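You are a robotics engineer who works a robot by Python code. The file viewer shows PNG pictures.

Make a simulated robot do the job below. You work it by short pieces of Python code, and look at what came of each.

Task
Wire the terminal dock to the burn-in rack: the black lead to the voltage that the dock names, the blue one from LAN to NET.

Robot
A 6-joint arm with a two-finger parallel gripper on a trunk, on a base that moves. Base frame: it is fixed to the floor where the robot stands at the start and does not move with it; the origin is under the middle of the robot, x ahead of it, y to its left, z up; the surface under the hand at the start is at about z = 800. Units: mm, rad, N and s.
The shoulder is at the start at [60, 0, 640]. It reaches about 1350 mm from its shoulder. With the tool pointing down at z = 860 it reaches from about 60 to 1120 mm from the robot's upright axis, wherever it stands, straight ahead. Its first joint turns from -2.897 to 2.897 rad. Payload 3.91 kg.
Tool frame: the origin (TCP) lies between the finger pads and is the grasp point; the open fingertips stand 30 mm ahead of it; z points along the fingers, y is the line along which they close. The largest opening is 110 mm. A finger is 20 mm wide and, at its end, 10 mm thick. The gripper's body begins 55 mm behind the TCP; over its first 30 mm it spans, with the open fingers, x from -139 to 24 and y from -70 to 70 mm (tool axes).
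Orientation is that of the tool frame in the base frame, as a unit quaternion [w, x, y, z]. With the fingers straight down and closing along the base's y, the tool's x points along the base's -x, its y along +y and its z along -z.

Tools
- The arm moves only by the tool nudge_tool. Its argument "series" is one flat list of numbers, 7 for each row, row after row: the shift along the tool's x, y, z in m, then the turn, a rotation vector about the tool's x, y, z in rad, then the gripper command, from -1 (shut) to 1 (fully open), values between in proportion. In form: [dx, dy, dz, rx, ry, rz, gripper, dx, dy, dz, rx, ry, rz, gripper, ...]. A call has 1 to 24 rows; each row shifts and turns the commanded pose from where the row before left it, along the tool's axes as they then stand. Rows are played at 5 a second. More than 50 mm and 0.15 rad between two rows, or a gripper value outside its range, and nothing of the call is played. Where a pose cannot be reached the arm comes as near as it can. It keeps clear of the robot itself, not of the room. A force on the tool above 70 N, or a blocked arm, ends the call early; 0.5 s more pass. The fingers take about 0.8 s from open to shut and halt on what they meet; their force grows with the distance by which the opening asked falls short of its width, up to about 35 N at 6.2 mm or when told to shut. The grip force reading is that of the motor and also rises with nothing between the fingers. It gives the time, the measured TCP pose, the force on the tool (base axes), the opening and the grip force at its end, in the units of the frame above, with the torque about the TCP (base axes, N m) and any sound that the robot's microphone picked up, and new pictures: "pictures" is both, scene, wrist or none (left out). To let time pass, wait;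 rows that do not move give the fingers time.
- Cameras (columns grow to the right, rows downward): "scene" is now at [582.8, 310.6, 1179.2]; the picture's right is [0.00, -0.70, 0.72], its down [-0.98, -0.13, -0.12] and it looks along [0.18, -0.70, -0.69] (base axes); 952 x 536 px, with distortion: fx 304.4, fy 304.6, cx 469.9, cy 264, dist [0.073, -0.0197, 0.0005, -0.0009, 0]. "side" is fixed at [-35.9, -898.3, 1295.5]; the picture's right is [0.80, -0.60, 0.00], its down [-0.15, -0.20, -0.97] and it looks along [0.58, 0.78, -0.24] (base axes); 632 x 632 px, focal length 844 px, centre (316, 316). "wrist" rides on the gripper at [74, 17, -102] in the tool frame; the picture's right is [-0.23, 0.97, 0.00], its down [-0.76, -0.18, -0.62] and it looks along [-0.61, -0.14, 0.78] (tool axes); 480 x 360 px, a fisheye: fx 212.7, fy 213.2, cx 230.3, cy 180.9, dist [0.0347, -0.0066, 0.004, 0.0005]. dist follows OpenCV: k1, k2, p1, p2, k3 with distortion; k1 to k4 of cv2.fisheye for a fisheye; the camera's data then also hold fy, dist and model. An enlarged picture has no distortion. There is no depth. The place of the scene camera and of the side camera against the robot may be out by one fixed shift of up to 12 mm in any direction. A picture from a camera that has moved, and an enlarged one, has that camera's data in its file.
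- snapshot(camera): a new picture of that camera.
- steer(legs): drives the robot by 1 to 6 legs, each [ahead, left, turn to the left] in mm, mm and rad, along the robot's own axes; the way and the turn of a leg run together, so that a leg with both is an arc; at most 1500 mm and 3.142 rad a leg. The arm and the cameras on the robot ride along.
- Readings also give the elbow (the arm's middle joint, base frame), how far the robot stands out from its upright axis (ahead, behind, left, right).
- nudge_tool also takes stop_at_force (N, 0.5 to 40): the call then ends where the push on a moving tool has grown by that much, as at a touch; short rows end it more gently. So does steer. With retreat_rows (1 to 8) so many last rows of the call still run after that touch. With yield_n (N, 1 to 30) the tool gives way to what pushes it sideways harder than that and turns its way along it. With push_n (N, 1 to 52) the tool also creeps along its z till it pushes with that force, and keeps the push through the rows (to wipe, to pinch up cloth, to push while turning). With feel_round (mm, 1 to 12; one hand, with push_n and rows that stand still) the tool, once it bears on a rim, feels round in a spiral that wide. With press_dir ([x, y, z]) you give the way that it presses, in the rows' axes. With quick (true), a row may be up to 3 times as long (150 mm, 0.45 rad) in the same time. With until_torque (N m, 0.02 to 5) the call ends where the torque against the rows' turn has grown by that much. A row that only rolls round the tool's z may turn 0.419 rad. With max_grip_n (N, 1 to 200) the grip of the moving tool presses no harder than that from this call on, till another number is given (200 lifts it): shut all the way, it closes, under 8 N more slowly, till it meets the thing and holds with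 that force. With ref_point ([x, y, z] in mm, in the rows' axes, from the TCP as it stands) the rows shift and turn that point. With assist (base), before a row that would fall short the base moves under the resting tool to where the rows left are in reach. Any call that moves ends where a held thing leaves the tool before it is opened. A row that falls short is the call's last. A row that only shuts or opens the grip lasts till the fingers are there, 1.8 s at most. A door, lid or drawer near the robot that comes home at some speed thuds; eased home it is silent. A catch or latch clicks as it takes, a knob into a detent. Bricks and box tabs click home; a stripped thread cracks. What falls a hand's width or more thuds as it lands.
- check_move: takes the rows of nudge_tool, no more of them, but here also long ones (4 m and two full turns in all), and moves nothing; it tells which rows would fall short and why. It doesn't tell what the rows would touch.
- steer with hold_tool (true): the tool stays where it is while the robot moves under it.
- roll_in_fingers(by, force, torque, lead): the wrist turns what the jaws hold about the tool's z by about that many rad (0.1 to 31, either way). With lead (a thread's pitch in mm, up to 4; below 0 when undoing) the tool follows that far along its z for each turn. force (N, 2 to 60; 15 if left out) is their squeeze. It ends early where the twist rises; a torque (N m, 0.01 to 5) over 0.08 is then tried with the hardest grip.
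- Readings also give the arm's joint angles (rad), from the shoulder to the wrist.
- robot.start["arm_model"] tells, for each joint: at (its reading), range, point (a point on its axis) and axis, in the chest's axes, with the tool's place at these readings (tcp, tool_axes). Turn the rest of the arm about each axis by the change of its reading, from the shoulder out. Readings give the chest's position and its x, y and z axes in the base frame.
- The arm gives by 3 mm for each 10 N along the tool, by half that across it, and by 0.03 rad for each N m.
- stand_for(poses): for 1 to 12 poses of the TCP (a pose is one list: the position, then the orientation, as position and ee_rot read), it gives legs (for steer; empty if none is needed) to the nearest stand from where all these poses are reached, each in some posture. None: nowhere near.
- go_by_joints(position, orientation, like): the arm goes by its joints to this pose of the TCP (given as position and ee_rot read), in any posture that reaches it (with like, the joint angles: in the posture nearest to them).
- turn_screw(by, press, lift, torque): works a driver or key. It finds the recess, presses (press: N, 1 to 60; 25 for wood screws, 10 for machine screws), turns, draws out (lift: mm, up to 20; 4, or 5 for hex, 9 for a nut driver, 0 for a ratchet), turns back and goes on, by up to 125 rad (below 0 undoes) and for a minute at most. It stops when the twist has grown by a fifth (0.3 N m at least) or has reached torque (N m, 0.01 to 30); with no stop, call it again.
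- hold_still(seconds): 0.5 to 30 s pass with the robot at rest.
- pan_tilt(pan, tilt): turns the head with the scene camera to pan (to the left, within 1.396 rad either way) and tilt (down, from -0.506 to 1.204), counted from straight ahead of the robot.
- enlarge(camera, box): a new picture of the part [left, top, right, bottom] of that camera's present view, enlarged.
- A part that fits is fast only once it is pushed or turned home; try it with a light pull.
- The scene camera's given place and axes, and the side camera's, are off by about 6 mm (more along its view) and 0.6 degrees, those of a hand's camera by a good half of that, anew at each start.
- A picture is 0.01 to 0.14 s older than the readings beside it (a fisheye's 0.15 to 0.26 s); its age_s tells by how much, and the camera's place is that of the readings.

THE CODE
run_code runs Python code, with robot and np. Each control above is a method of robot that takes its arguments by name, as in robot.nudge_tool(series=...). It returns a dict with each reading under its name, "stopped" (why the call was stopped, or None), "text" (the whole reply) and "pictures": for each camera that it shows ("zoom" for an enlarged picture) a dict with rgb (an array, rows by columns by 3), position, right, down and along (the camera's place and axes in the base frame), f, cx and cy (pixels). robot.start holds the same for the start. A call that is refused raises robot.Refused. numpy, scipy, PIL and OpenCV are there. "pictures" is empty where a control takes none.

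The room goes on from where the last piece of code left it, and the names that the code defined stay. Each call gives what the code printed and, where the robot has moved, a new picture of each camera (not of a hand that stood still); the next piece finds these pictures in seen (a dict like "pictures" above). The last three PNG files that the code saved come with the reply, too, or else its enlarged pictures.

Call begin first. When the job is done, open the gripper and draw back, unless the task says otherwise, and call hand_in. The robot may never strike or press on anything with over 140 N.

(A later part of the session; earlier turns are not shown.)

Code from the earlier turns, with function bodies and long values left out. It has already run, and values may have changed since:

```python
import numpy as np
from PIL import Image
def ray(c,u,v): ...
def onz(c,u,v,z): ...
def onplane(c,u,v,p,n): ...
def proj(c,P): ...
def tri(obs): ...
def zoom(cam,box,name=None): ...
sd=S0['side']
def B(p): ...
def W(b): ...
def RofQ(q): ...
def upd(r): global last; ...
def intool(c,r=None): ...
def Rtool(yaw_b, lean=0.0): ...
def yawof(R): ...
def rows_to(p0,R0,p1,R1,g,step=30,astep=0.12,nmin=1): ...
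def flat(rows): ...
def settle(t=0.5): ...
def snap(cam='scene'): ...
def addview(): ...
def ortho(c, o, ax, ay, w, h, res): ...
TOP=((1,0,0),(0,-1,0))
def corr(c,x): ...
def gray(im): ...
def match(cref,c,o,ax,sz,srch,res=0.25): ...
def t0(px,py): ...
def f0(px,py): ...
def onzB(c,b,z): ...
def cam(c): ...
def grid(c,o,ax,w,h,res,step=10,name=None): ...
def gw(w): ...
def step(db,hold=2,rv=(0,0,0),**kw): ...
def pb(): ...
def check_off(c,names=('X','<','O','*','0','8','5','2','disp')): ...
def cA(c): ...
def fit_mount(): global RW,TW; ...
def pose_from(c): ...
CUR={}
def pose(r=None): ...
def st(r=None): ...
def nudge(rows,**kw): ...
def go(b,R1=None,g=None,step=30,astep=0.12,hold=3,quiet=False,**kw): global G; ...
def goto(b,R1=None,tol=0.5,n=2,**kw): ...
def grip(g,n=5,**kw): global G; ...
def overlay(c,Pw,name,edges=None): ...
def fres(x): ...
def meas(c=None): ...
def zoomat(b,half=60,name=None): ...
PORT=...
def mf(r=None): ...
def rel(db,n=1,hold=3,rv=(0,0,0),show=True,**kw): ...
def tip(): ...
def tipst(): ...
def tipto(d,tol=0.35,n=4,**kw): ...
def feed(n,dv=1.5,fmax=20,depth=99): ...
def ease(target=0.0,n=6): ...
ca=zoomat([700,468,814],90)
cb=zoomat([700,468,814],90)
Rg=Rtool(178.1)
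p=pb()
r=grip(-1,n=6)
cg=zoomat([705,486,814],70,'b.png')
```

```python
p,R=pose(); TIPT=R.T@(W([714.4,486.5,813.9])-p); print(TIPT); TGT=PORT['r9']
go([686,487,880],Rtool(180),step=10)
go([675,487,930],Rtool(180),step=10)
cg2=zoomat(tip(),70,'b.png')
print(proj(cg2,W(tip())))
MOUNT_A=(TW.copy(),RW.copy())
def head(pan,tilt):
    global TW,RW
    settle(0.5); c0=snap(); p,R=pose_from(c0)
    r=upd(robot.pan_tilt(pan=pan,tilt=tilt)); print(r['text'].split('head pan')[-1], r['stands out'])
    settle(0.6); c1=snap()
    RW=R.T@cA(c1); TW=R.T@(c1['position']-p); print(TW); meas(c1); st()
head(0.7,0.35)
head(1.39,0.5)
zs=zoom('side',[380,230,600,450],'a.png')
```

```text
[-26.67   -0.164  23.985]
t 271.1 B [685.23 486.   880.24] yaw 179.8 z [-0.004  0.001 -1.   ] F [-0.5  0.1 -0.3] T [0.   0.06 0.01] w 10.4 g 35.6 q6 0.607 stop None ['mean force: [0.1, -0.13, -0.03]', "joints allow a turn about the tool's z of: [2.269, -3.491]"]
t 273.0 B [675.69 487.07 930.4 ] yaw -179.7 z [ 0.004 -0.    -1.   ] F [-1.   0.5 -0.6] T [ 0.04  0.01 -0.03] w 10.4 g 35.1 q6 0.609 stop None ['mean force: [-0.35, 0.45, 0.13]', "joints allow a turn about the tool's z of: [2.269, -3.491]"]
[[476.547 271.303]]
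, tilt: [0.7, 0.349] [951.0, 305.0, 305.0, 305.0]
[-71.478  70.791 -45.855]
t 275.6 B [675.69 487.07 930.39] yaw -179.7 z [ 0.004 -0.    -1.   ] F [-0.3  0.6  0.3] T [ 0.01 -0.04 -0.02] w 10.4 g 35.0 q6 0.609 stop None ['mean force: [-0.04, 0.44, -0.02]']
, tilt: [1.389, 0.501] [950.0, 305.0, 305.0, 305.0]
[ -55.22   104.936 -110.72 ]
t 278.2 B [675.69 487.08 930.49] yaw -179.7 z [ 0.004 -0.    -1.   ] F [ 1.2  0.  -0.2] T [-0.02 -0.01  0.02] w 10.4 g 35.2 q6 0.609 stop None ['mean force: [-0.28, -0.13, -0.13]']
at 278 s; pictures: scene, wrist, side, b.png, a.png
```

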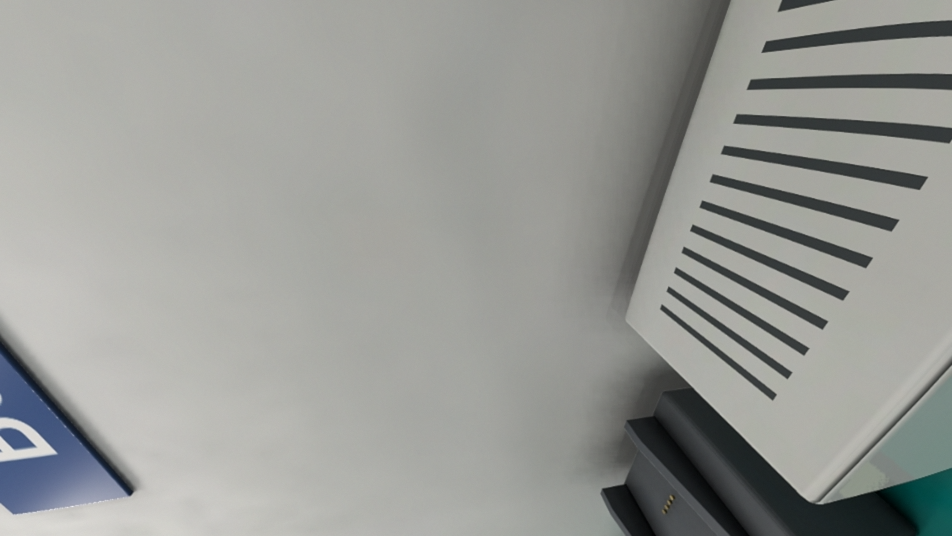

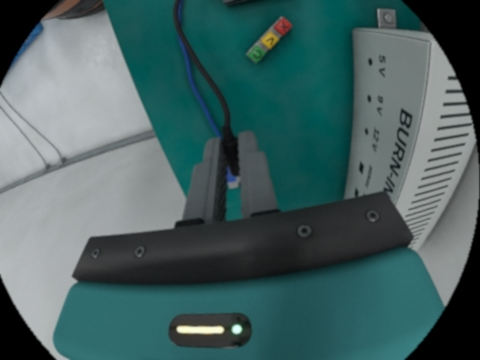

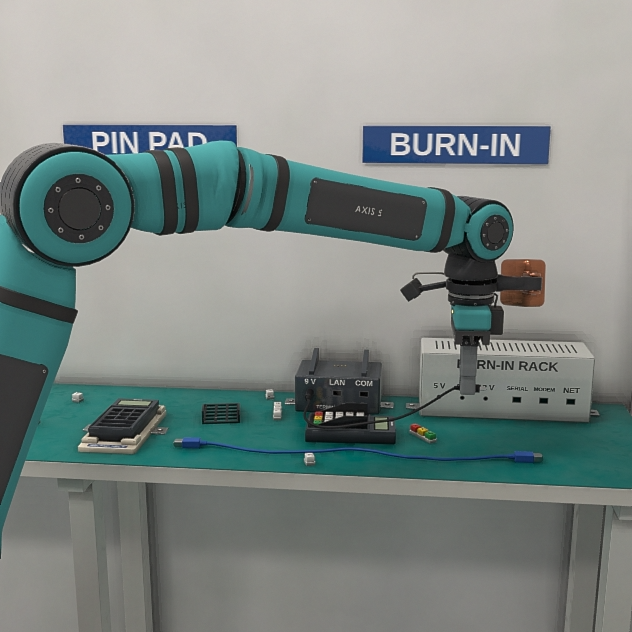

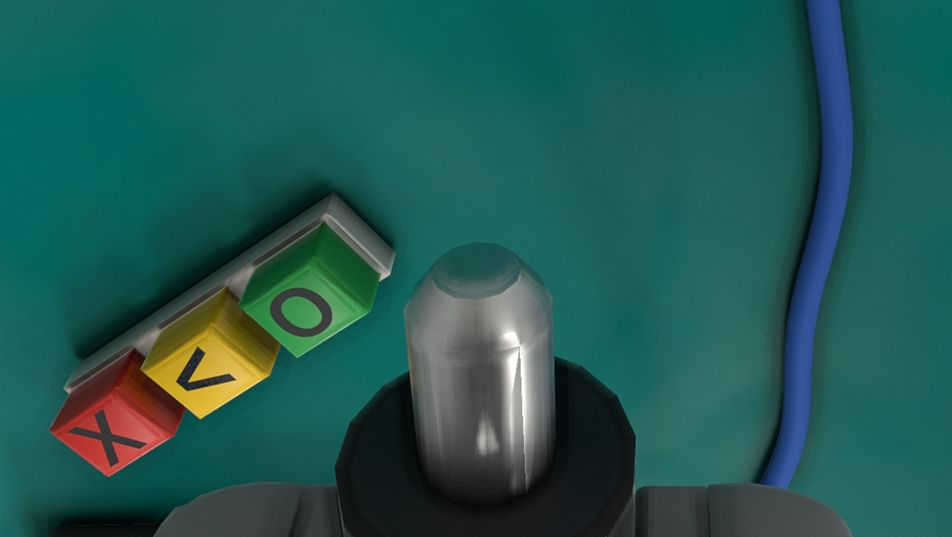

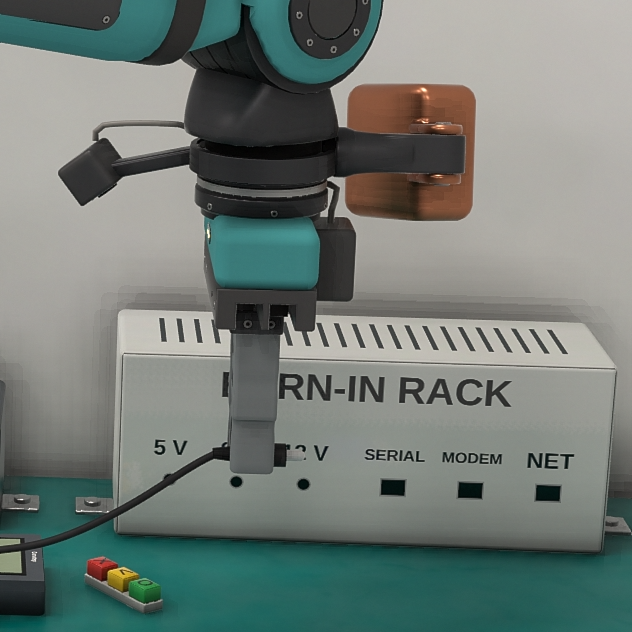

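```python
cA0=CUR['c']
P,e=tri([(cA0,131,494),(sd,363,163)]);print(B(P),e)
go([660,490,985],Rtool(190),step=10)
cA1=CUR['c']
zs=zoom('side',[280,300,500,480],'a.png')
```

```text
[ 511.682  731.207 1201.914] [2.28, 2.28]
t 280.1 B [660.64 489.31 985.29] yaw -170.2 z [ 0.002 -0.001 -1.   ] F [ 0.5 -0.4  0.6] T [0.   0.03 0.  ] w 10.4 g 34.7 q6 0.457 stop None ['mean force: [-0.04, 0.44, 0.27]', "joints allow a turn about the tool's z of: [2.443, -3.316]"]
at 280 s; pictures: scene, wrist, side, a.png
```

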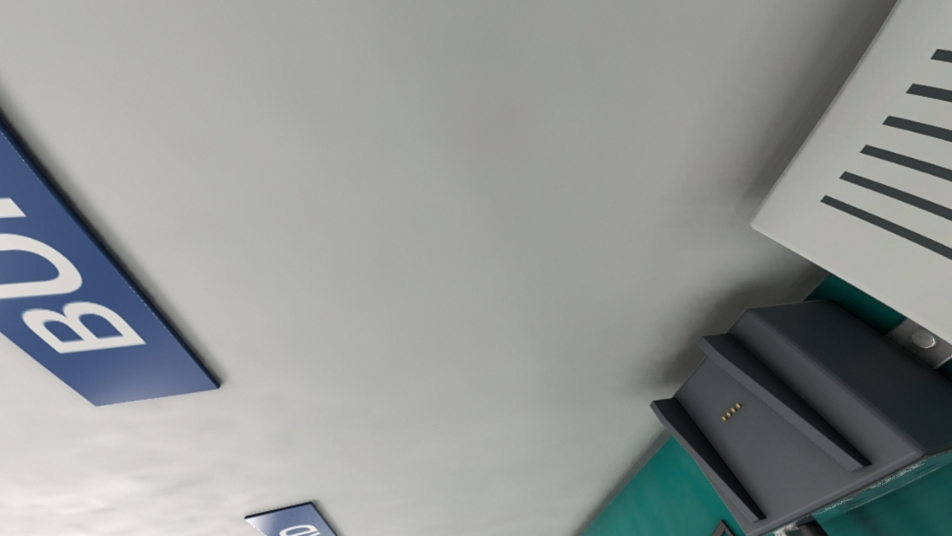

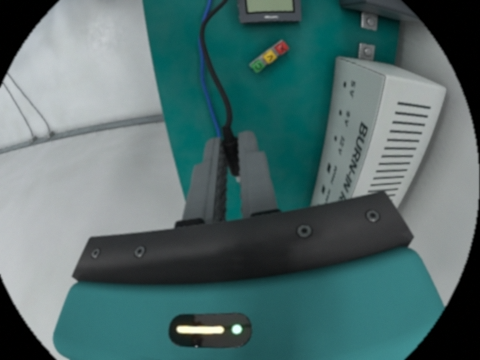

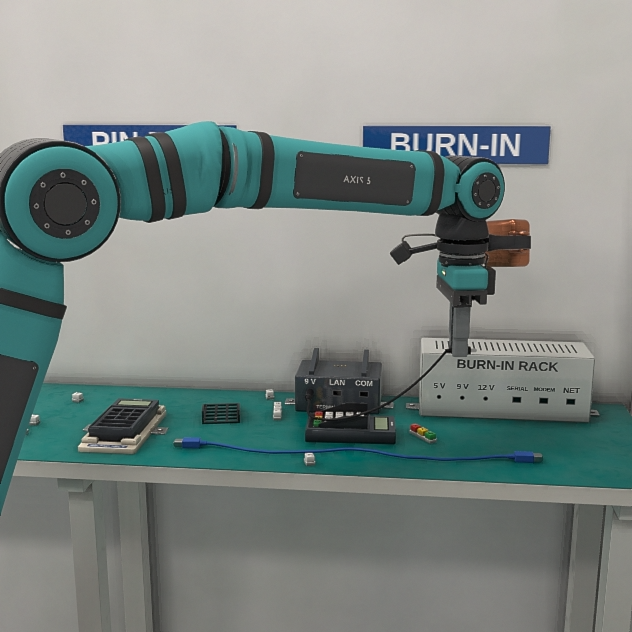

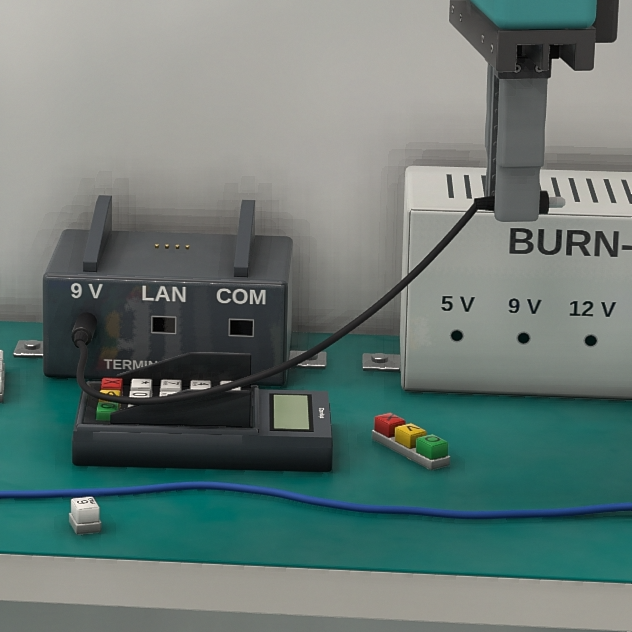

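```python
go([662,505,1030],Rtool(205),step=8,stop_at_force=4)
zs=zoom('side',[280,280,500,480],'a.png')
go([655,535,1035],Rtool(230),step=8,astep=0.06)
zs=zoom('side',[280,280,500,480],'b.png')
```

```text
t 282.7 B [ 661.94  505.75 1029.9 ] yaw -155.1 z [-0.005  0.003 -1.   ] F [-0.8 -0.5  0. ] T [ 0.    0.03 -0.01] w 10.4 g 35.2 q6 0.208 stop None ['mean force: [-0.02, 0.06, -0.04]', "joints allow a turn about the tool's z of: [2.793, -3.142]"]
t 285.1 B [ 654.58  533.9  1034.12] yaw -129.9 z [-0.001  0.    -1.   ] F [-0.3 -0.1  0.9] T [0.01 0.02 0.01] w 10.4 g 35.1 q6 -0.197 stop None ['mean force: [0.18, 0.25, -0.23]', "joints allow a turn about the tool's z of: [3.142, -2.793]"]
at 285 s; pictures: scene, wrist, side, a.png, b.png
```

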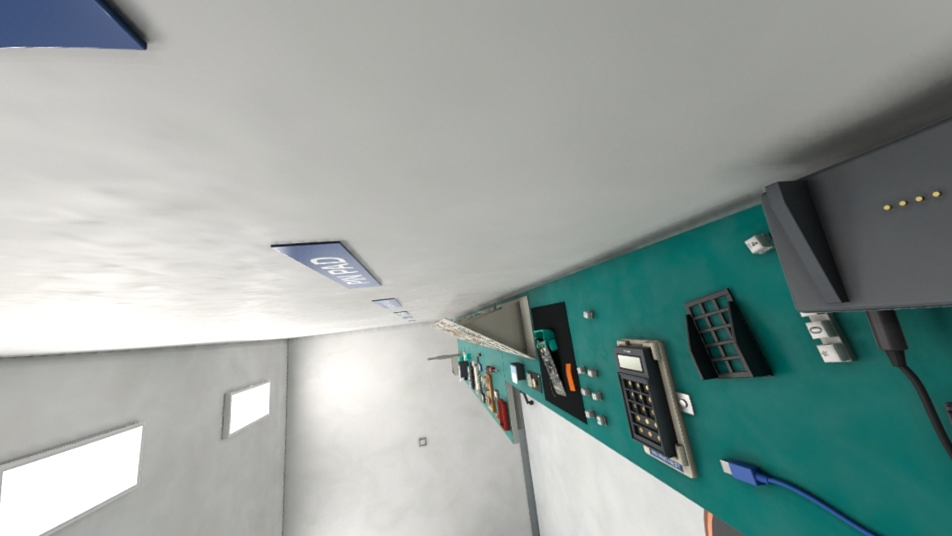

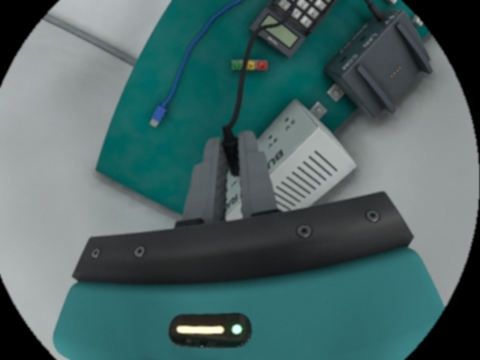

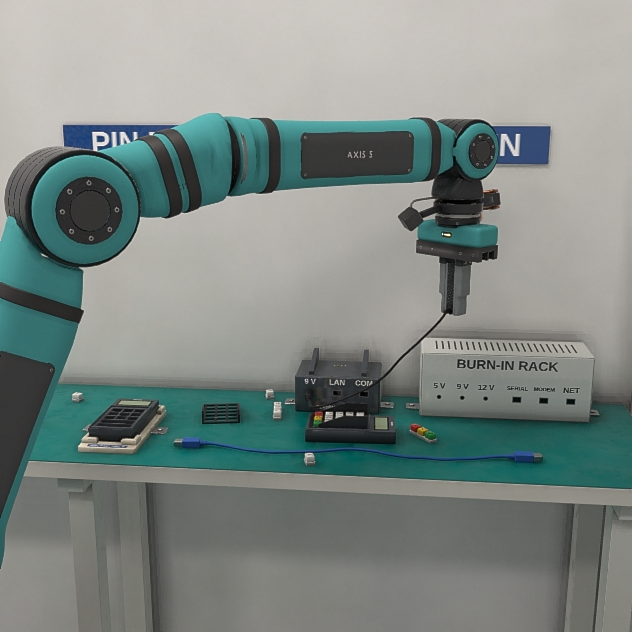

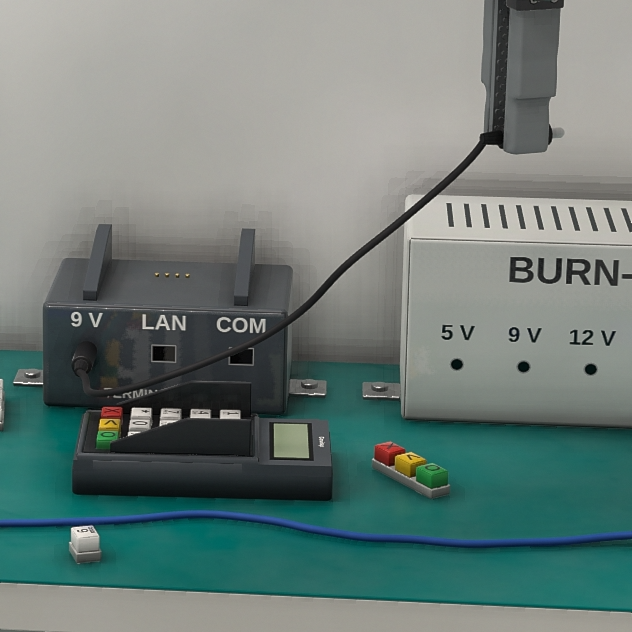

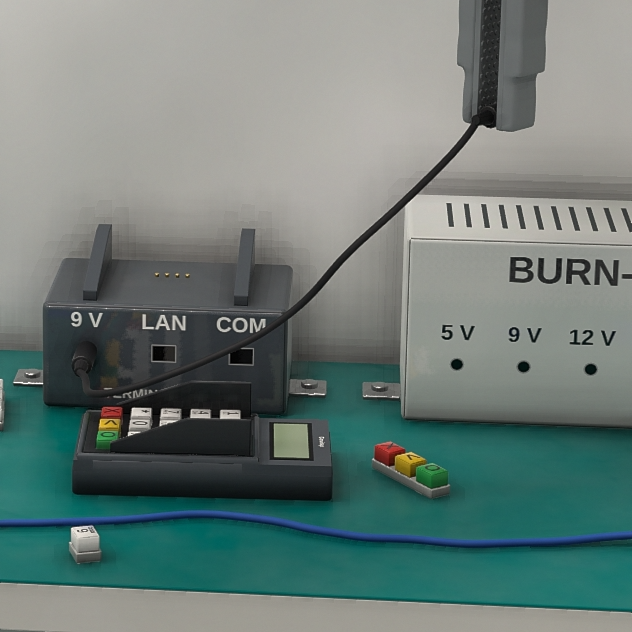

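```python
go([668,575,1015],Rtool(270),step=8,astep=0.06)
zs=zoom('side',[280,280,500,480],'a.png')
go([679,585,930],Rtool(270),step=8,stop_at_force=5)
zs=zoom('side',[280,280,500,480],'b.png')
```

```text
t 288.1 B [ 667.97  575.1  1015.63] yaw -90.1 z [ 0.003 -0.002 -1.   ] F [-0.4 -0.5  0.2] T [-0.02 -0.04 -0.02] w 10.4 g 35.3 q6 -0.86 stop None ['mean force: [-0.11, 0.37, -0.15]', "joints allow a turn about the tool's z of: [3.84, -2.094]"]
t 292.4 B [678.73 585.77 929.84] yaw -90.2 z [ 0.003 -0.002 -1.   ] F [ 0.7 -0.3  0.2] T [0.   0.   0.02] w 10.4 g 35.3 q6 -0.857 stop None ['mean force: [-0.06, -0.2, -0.21]', "joints allow a turn about the tool's z of: [3.84, -2.094]"]
at 292 s; pictures: scene, wrist, side, a.png, b.png
```

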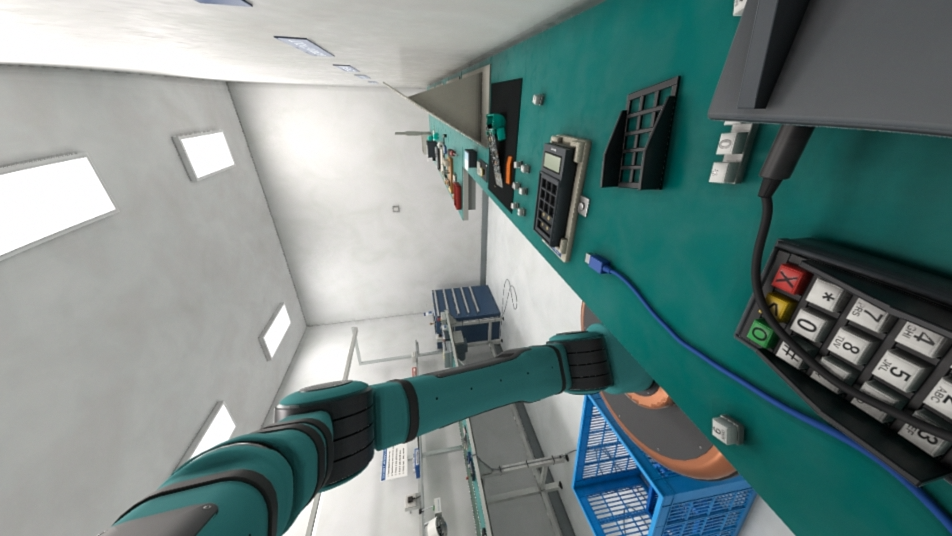

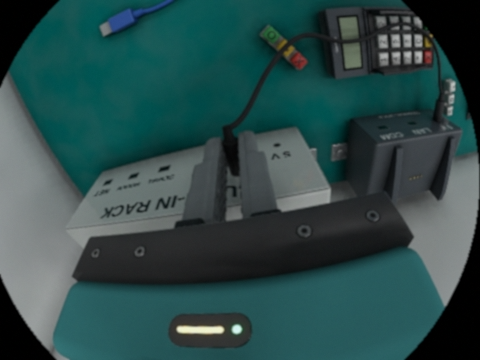

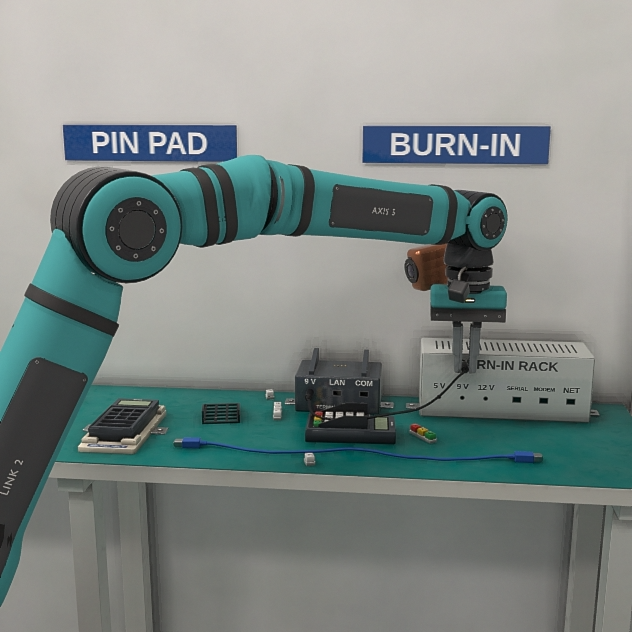

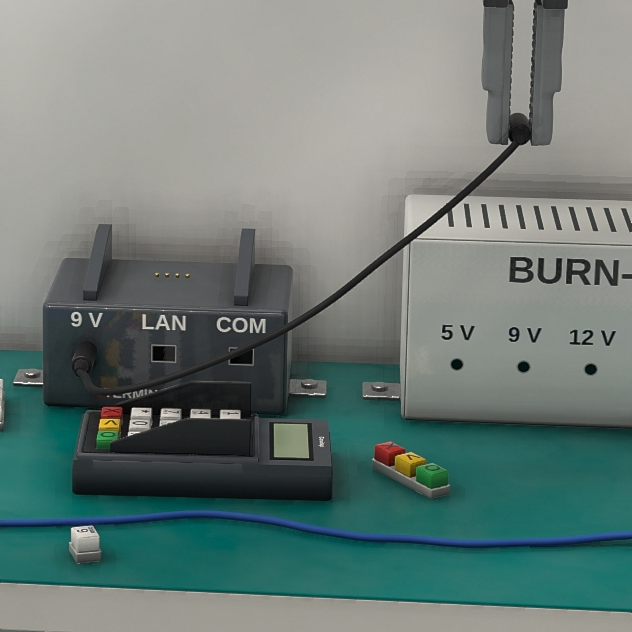

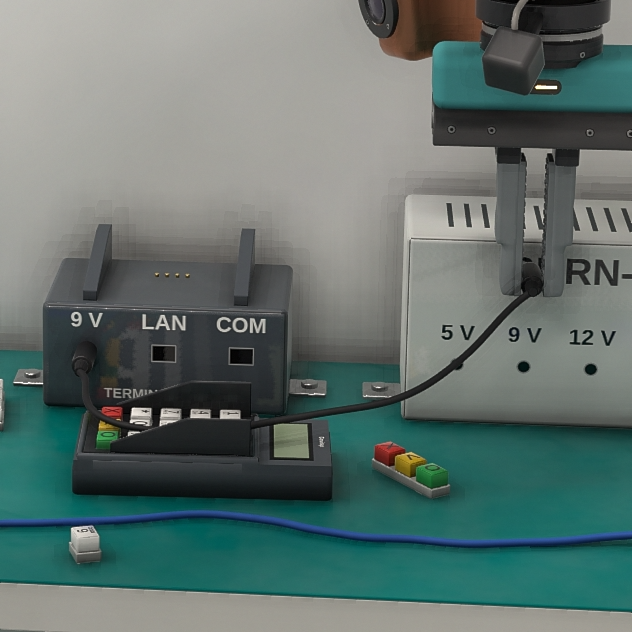

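```python
goto([679.3,587,885],Rtool(270),step=8,stop_at_force=5,n=0)
goto([679.3,589,867.5],Rtool(270),step=5,stop_at_force=5,n=1)
tipst()
tipto([0,-2.5,0],stop_at_force=5)
zs=zoom('side',[410,340,520,450],'a.png')
```

```text
t 295.0 B [678.55 586.41 883.78] yaw -89.7 z [-0.007  0.006 -1.   ] F [0.4 0.9 0.4] T [ 0.01 -0.04 -0.01] w 10.4 g 34.7 q6 -0.871 stop None ['mean force: [-0.35, 0.11, -0.33]', "joints allow a turn about the tool's z of: [3.84, -2.094]"]
t 297.6 B [679.59 588.52 867.94] yaw -90.2 z [-0.     0.004 -1.   ] F [ 0.9  0.5 -0.6] T [-0.04  0.   -0.02] w 10.4 g 35.0 q6 -0.859 stop None ['mean force: [0.0, 0.07, -0.46]', "joints allow a turn about the tool's z of: [3.84, -2.094]"]
tip-port [ 0.52 -9.53  0.61] F [-0.   0.1 -0.5] T [-0.04  0.   -0.02] w 10.4 yaw -90.2 z [-0.     0.004] []
tip-port [-0.21 -1.2   0.18] F [ 0.  -0.  -0.2] T [-0.01 -0.01  0.03] w 10.4 yaw -90.2 z [-0.001  0.003] []
tip-port [-0.7  -2.07  0.41] F [ 0.2  0.3 -0.3] T [-0.01  0.01 -0.04] w 10.4 yaw -90.2 z [-0.     0.004] []
tip-port [ 0.15 -3.61 -0.1 ] F [ 0.2  0.2 -0.2] T [-0.01  0.01  0.01] w 10.4 yaw -90.2 z [-0.     0.003] []
tip-port [ 0.51 -2.69 -0.23] F [ 0.1 -0.1  0. ] T [ 0.01 -0.    0.01] w 10.4 yaw -90.2 z [-0.001  0.004] []
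at 302 s; pictures: scene, wrist, side, a.png
```

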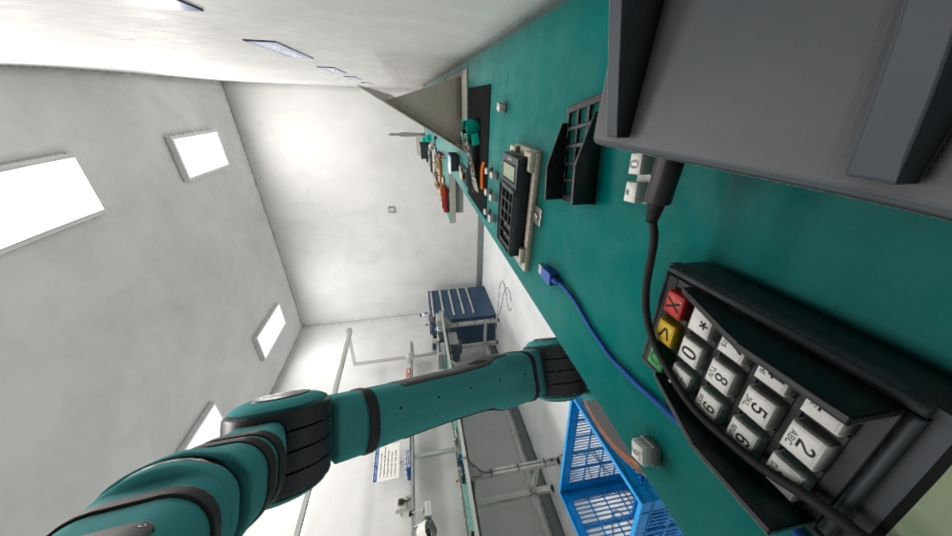

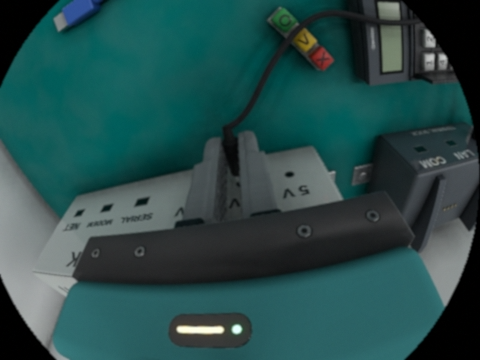

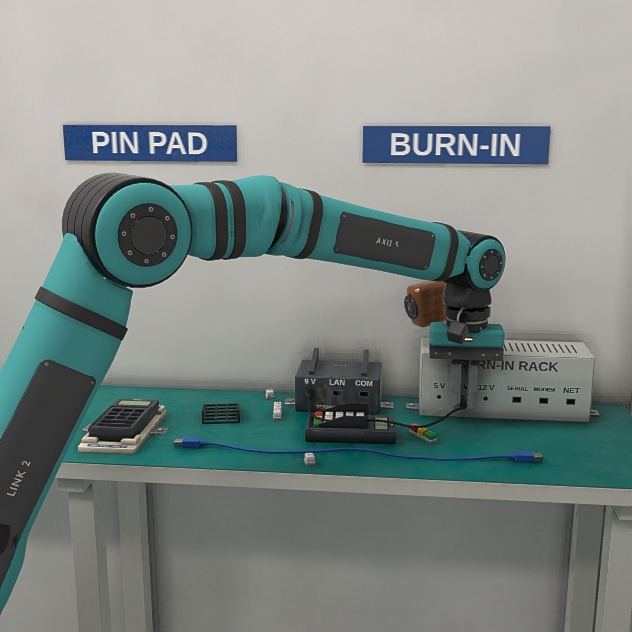

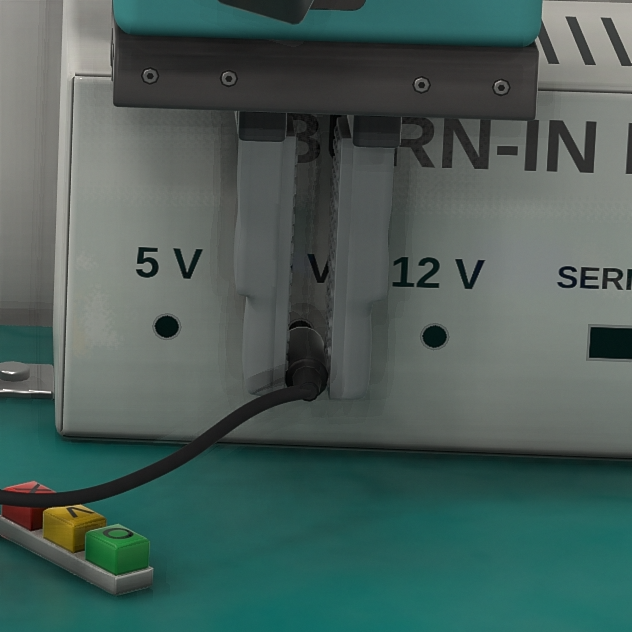

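```python
for i in range(3):
    e=TGT-tip()
    r=rel([e[0]*0.5,2,e[2]*0.5],n=2,stop_at_force=8)
    if r['stopped'] or np.abs(mf()).max()>3: break
if not r['stopped']: feed(9,fmax=15)
```

```text
tip-port [ 0.08 -0.94  0.58] F [ 0.2 -0.3  0.1] T [ 0.01  0.01 -0.01] w 10.4 yaw -90.2 z [-0.001  0.003] []
tip-port [0.33 0.4  0.54] F [-2.  -0.8  1.1] T [0.01 0.05 0.06] w 10.4 yaw -90.1 z [-0.002  0.003] []
tip-port [0.23 2.02 0.51] F [-0.8 -3.3  1.3] T [-0.05  0.01  0.05] w 10.4 yaw -90.2 z [-0.001  0.002] []
tip-port [0.21 3.49 0.48] F [ 0.  -5.8  3.1] T [-0.09 -0.02 -0.01] w 10.4 yaw -90.2 z [-0.     0.002] []
tip-port [0.31 4.   0.52] F [-0.8 -8.   0.5] T [-0.19  0.06  0.03] w 10.4 yaw -90.2 z [-0.001 -0.002] []
tip-port [0.27 4.84 0.54] F [ -0.6 -10.    0.7] T [-0.17  0.01  0.05] w 10.4 yaw -90.2 z [-0.001 -0.003] []
tip-port [0.25 5.4  0.53] F [  0.3 -12.1   0.3] T [-0.26  0.   -0.05] w 10.4 yaw -90.3 z [ 0.    -0.006] []
tip-port [0.26 7.59 0.48] F [-0.5 -8.7 -0.5] T [-0.24  0.01 -0.02] w 10.4 yaw -90.2 z [-0.001 -0.003] []
tip-port [0.29 9.4  0.56] F [-0.8 -9.6 -0.1] T [-0.25 -0.01  0.02] w 10.4 yaw -90.2 z [-0.001 -0.004] ['heard: snap']
tip-port [0.33 9.41 0.53] F [ -2.2 -15.5   1.8] T [-0.29  0.06  0.08] w 10.4 yaw -90.1 z [-0.002 -0.007] []
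at 314 s; pictures: scene, wrist, side
```

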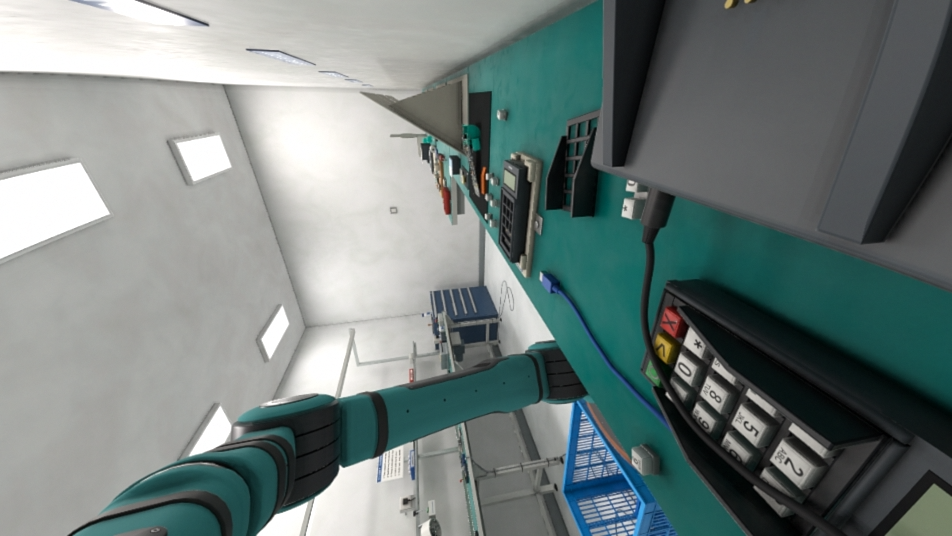

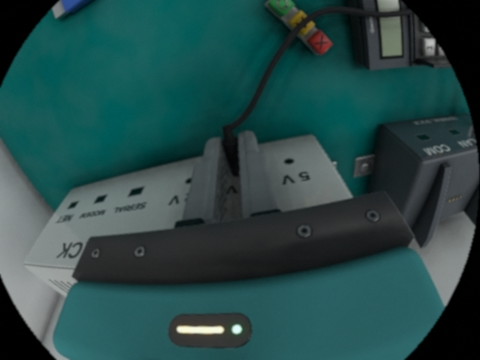

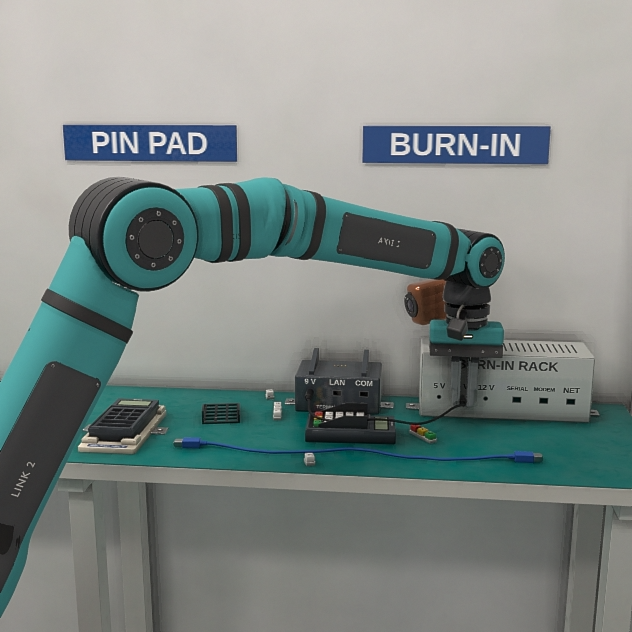

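```python
ease(2.5,n=5)
ease(0,n=2)
grip(gw(24),n=5)
p=pb()
go([p[0],p[1]-4,905],step=6,stop_at_force=5)
zs=zoom('side',[410,340,520,450],'a.png')
go([670,520,1000],Rtool(270),step=20,quiet=True)
go([640,500,1000],Rtool(180),step=20,quiet=True)
head(0.7,0.35);head(0,0.46)
print(MOUNT_A[0])
goto([660,575,935],Rtool(90),n=0)
c2=zoomat([679,605,843],70,'b.png')
```

```text
tip-port [0.3  9.36 0.56] F [  1.6 -11.1   0.4] T [-0.25 -0.04 -0.03] w 10.4 yaw -90.2 z [ 0.001 -0.004] []
tip-port [0.36 9.4  0.58] F [ 2.2 -6.  -0.4] T [-0.09 -0.07 -0.01] w 10.4 yaw -90.2 z [ 0.002 -0.001] []
tip-port [0.3  9.44 0.57] F [ 1.4 -3.1 -0.3] T [-0.1  -0.02  0.03] w 10.4 yaw -90.2 z [0.001 0.001] []
tip-port [0.29 9.34 0.61] F [2.  1.5 0.2] T [ 0.01 -0.04  0.04] w 10.4 yaw -90.2 z [0.001 0.005] []
tip-port [0.28 9.32 0.56] F [-0.2  4.1  0.8] T [0.06 0.01 0.03] w 10.4 yaw -90.1 z [-0.001  0.007] []
tip-port [0.32 9.32 0.6 ] F [0.8 2.8 1.4] T [ 0.08 -0.05 -0.07] w 10.4 yaw -90.2 z [0.    0.006] []
tip-port [0.31 9.38 0.6 ] F [ 1.8  2.1 -1.2] T [ 0.03 -0.04 -0.06] w 10.4 yaw -90.2 z [0.001 0.004] []
t 323.1 B [679.04 606.94 868.48] yaw -89.7 z [-0.     0.003 -1.   ] F [-0.4  0.7  0.2] T [ 0.01  0.01 -0.01] w 23.4 g 0.0 q6 -0.85 stop None ['mean force: [0.65, 0.01, -0.12]', "joints allow a turn about the tool's z of: [3.84, -2.094]"]
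t 325.3 B [678.39 603.33 904.57] yaw -89.7 z [-0.     0.003 -1.   ] F [0.5 0.6 0.8] T [ 0.01 -0.02  0.  ] w 23.4 g 0.0 q6 -0.852 stop None ['mean force: [0.09, -0.01, 0.11]', "joints allow a turn about the tool's z of: [3.84, -2.094]"]
, tilt: [0.702, 0.351] [932.0, 305.0, 305.0, 305.0]
[-71.386  70.874 -45.886]
t 333.5 B [ 638.34  499.82 1001.87] yaw 179.9 z [ 0.001  0.005 -1.   ] F [-0.1 -0.2 -0.8] T [-0.01  0.02 -0.02] w 23.4 g 0.1 q6 0.658 stop None ['mean force: [0.16, -0.07, 0.16]']
, tilt: [0.002, 0.461] [910.0, 305.0, 305.0, 305.0]
[-59.417   0.108 -22.172]
t 336.1 B [ 638.35  499.82 1001.87] yaw 179.9 z [ 0.001  0.005 -1.   ] F [0.6 0.2 0.4] T [-0.01  0.    0.  ] w 23.4 g 0.2 q6 0.658 stop None ['mean force: [0.3, -0.43, -0.21]']
[-59.425   0.234 -22.286]
t 339.5 B [660.85 576.63 934.72] yaw 90.3 z [ 0.001 -0.007 -1.   ] F [0.5 0.3 0.7] T [-0.01 -0.01  0.  ] w 23.4 g 0.0 q6 2.281 stop None ['mean force: [0.13, 0.25, -0.18]', "joints allow a turn about the tool's z of: [0.698, -5.236]"]
at 340 s; pictures: scene, wrist, side, a.png, b.png
```

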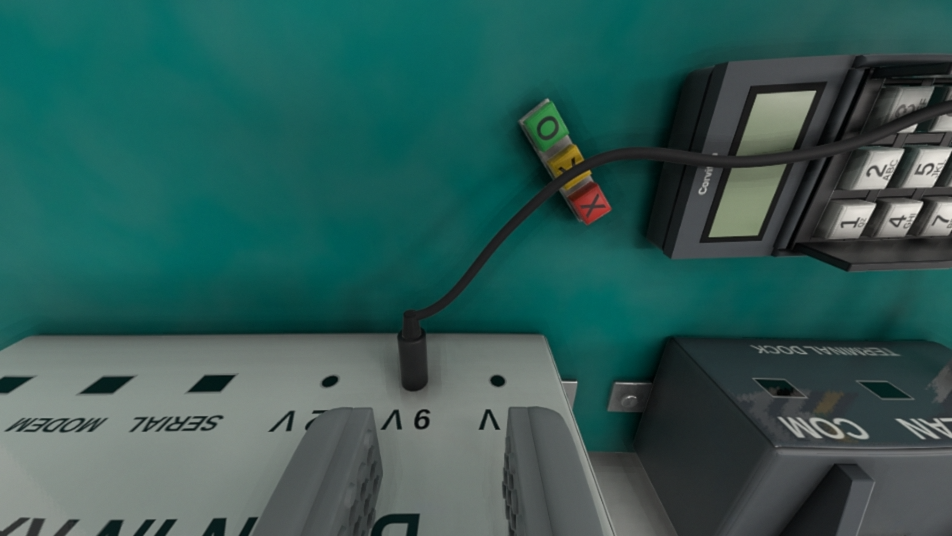

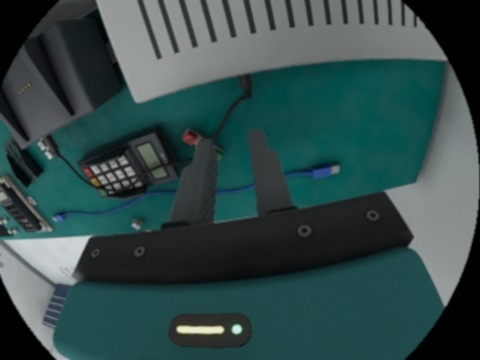

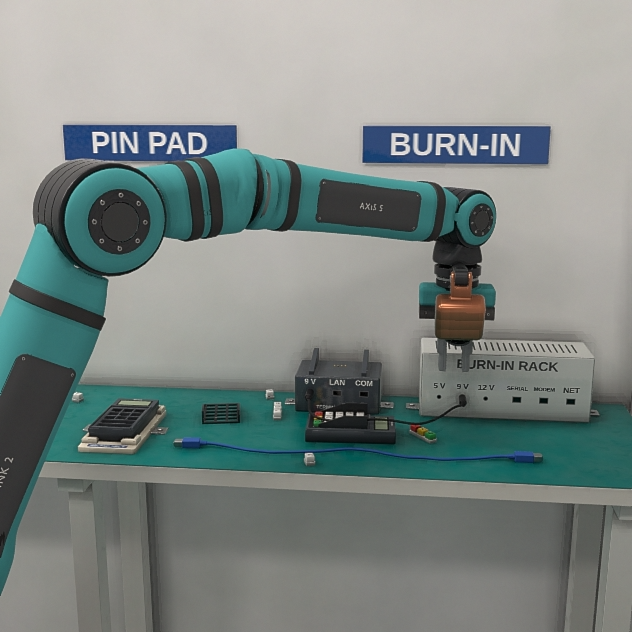

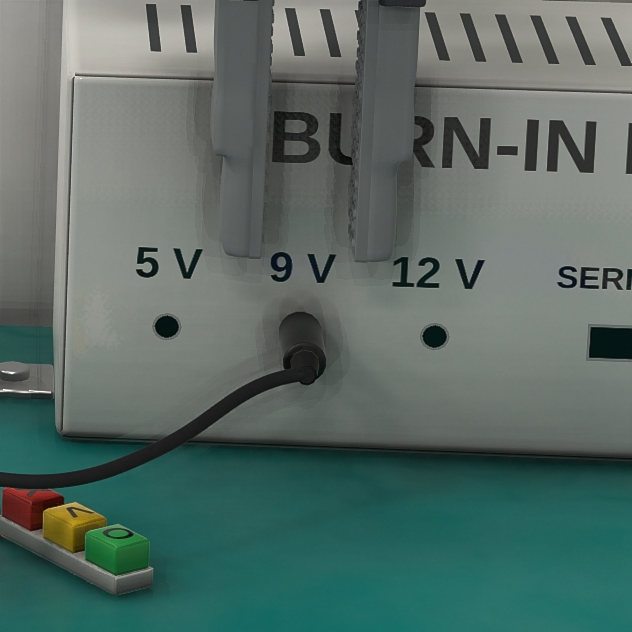

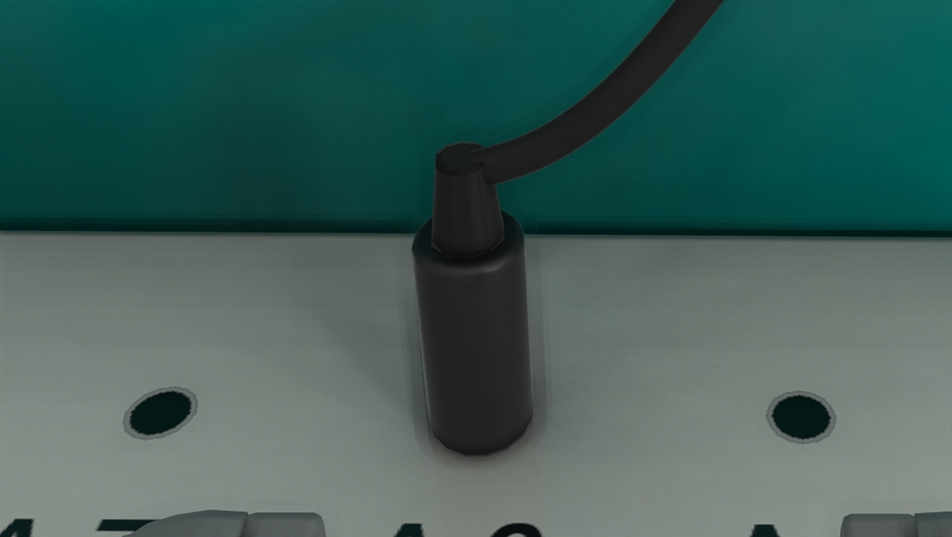

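```python
go([600,520,960],quiet=True)
go([330,480,940],Rtool(180),g=gw(24),quiet=True)
goto([215,462,895],Rtool(180),n=0)
ca=zoomat([265,462,814],100,'b.png')
goto([268,462,878],Rtool(180),n=1)
cb=zoomat([265,462,814],100)
Image.fromarray(np.vstack([np.array(grid(c,[268,462,819.7],TOP,1000,400,0.07,step=2)) for c in (ca,cb)])).save('a.png')
zs=zoom('side',[160,410,230,480],'c.png')
```

```text
t 346.5 B [212.33 461.8  894.76] yaw 179.7 z [-0.002 -0.001 -1.   ] F [-0.5  0.7 -0.1] T [-0.01  0.01  0.01] w 23.4 g 0.0 q6 1.197 stop None ['mean force: [-0.44, 0.85, -0.48]', "joints allow a turn about the tool's z of: [1.745, -4.189]"]
t 348.5 B [268.29 462.65 876.95] yaw -179.8 z [ 0.005 -0.002 -1.   ] F [-1.   0.5  0.4] T [0.   0.01 0.  ] w 23.4 g 0.1 q6 1.086 stop None ['mean force: [0.23, -0.43, -0.08]', "joints allow a turn about the tool's z of: [1.92, -4.014]"]
at 349 s; pictures: scene, wrist, side, b.png, a.png, c.png
```

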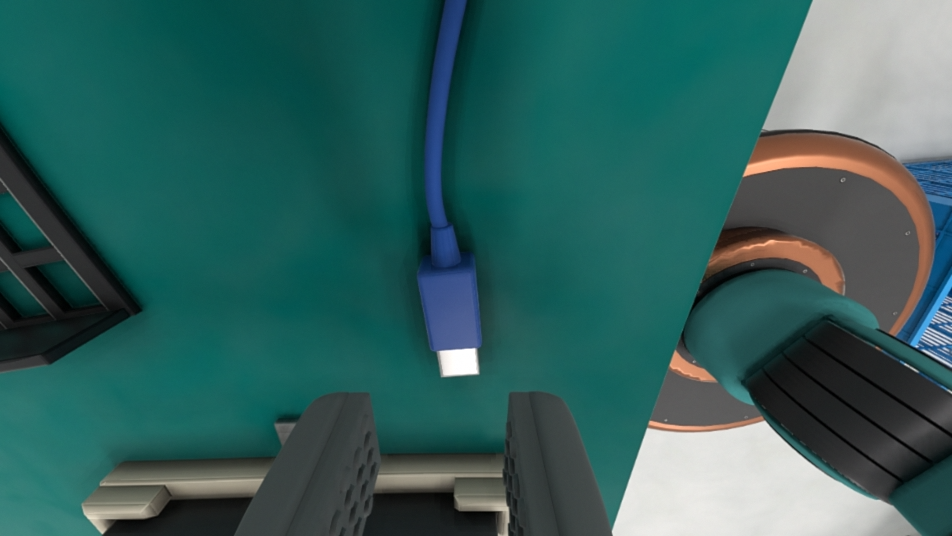

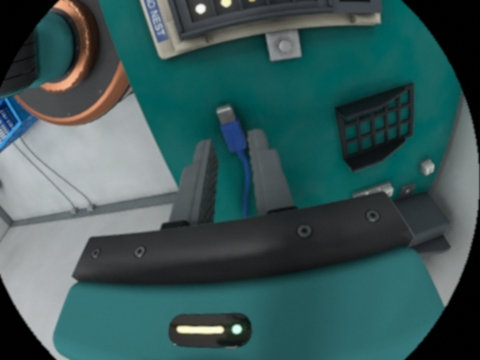

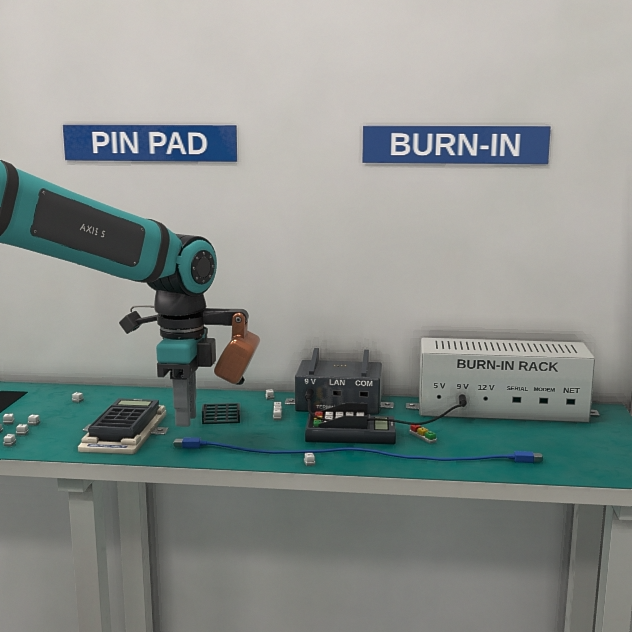

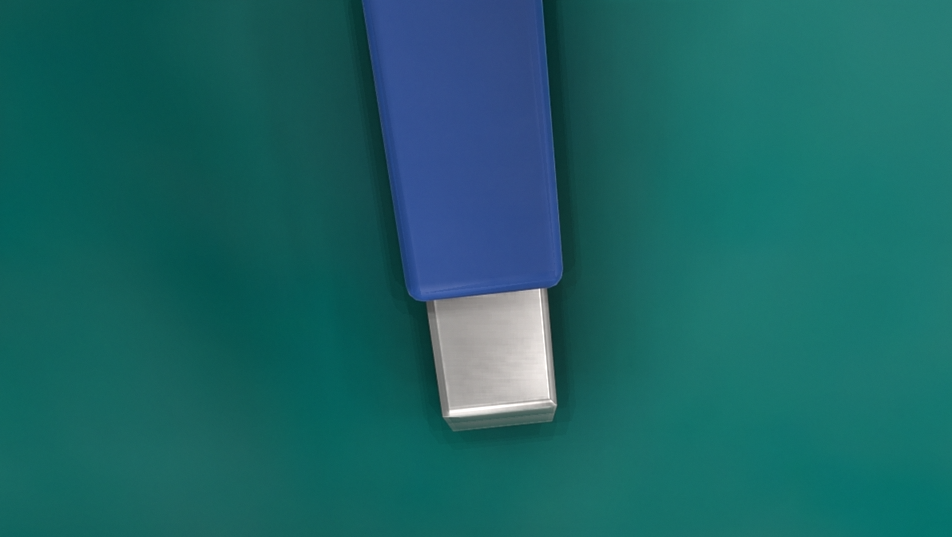

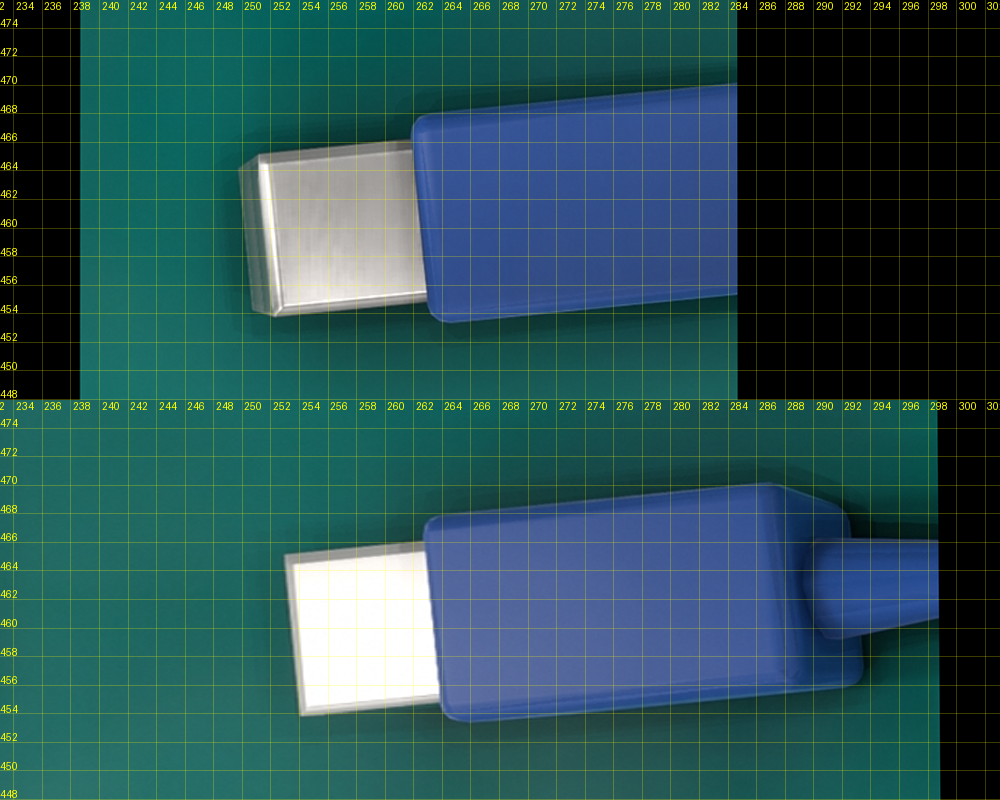

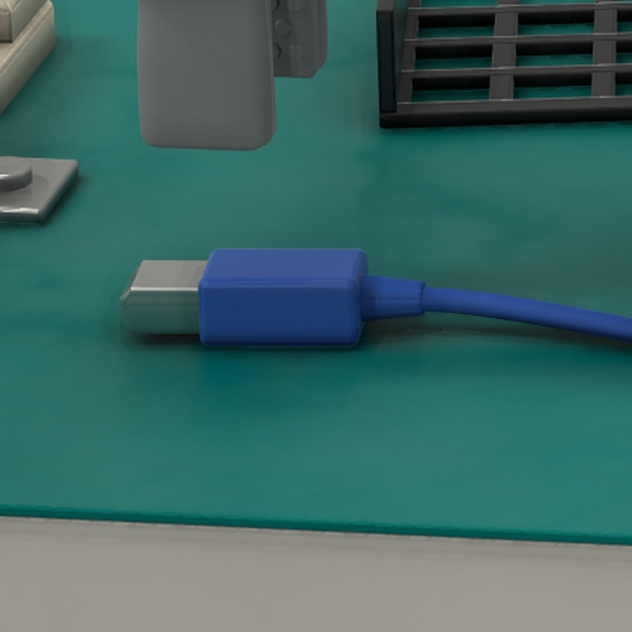

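```python
Rg=Rtool(185.4)
goto([278,462,852],Rg,n=2)
r=go([278,462,839],Rg,step=2,stop_at_force=4)
if abs(pb()[2]-839)>0.7 or np.abs(B(pose()[1][:,2])[:2]).max()>0.005: goto([278,462,839],Rg,n=2,tol=0.8,stop_at_force=4)
r=grip(-1,n=7,max_grip_n=200)
gp=pose(); cg=zoomat([290,462,814],110,'b.png')
grid(cg,[285,462,819.7],TOP,900,440,0.05,step=2,name='a.png')
zs=zoom('side',[160,410,230,480],'c.png')
```

```text
t 351.2 B [278.5  461.68 850.29] yaw -174.4 z [ 0.004 -0.002 -1.   ] F [-0.6 -0.3 -0.1] T [-0.01  0.01  0.  ] w 23.4 g 0.1 q6 0.97 stop None ['mean force: [-0.03, -0.25, -0.05]', "joints allow a turn about the tool's z of: [1.92, -3.84]"]
t 353.2 B [280.4  463.07 839.54] yaw -174.9 z [-0.005 -0.004 -1.   ] F [-0.   0.9  0.1] T [-0.04 -0.01 -0.02] w 23.4 g 0.0 q6 0.97 stop None ['mean force: [-0.13, 0.06, 0.02]', "joints allow a turn about the tool's z of: [1.92, -3.84]"]
t 355.0 B [280.44 463.24 839.6 ] yaw -174.9 z [-0.006  0.001 -1.   ] F [ 0.5  0.1 -0.3] T [0.01 0.01 0.  ] w 13.9 g 34.9 q6 0.969 stop None ['mean force: [-0.04, 0.22, 0.17]', "joints allow a turn about the tool's z of: [1.92, -3.84]"]
at 355 s; pictures: scene, wrist, side, b.png, a.png, c.png
```

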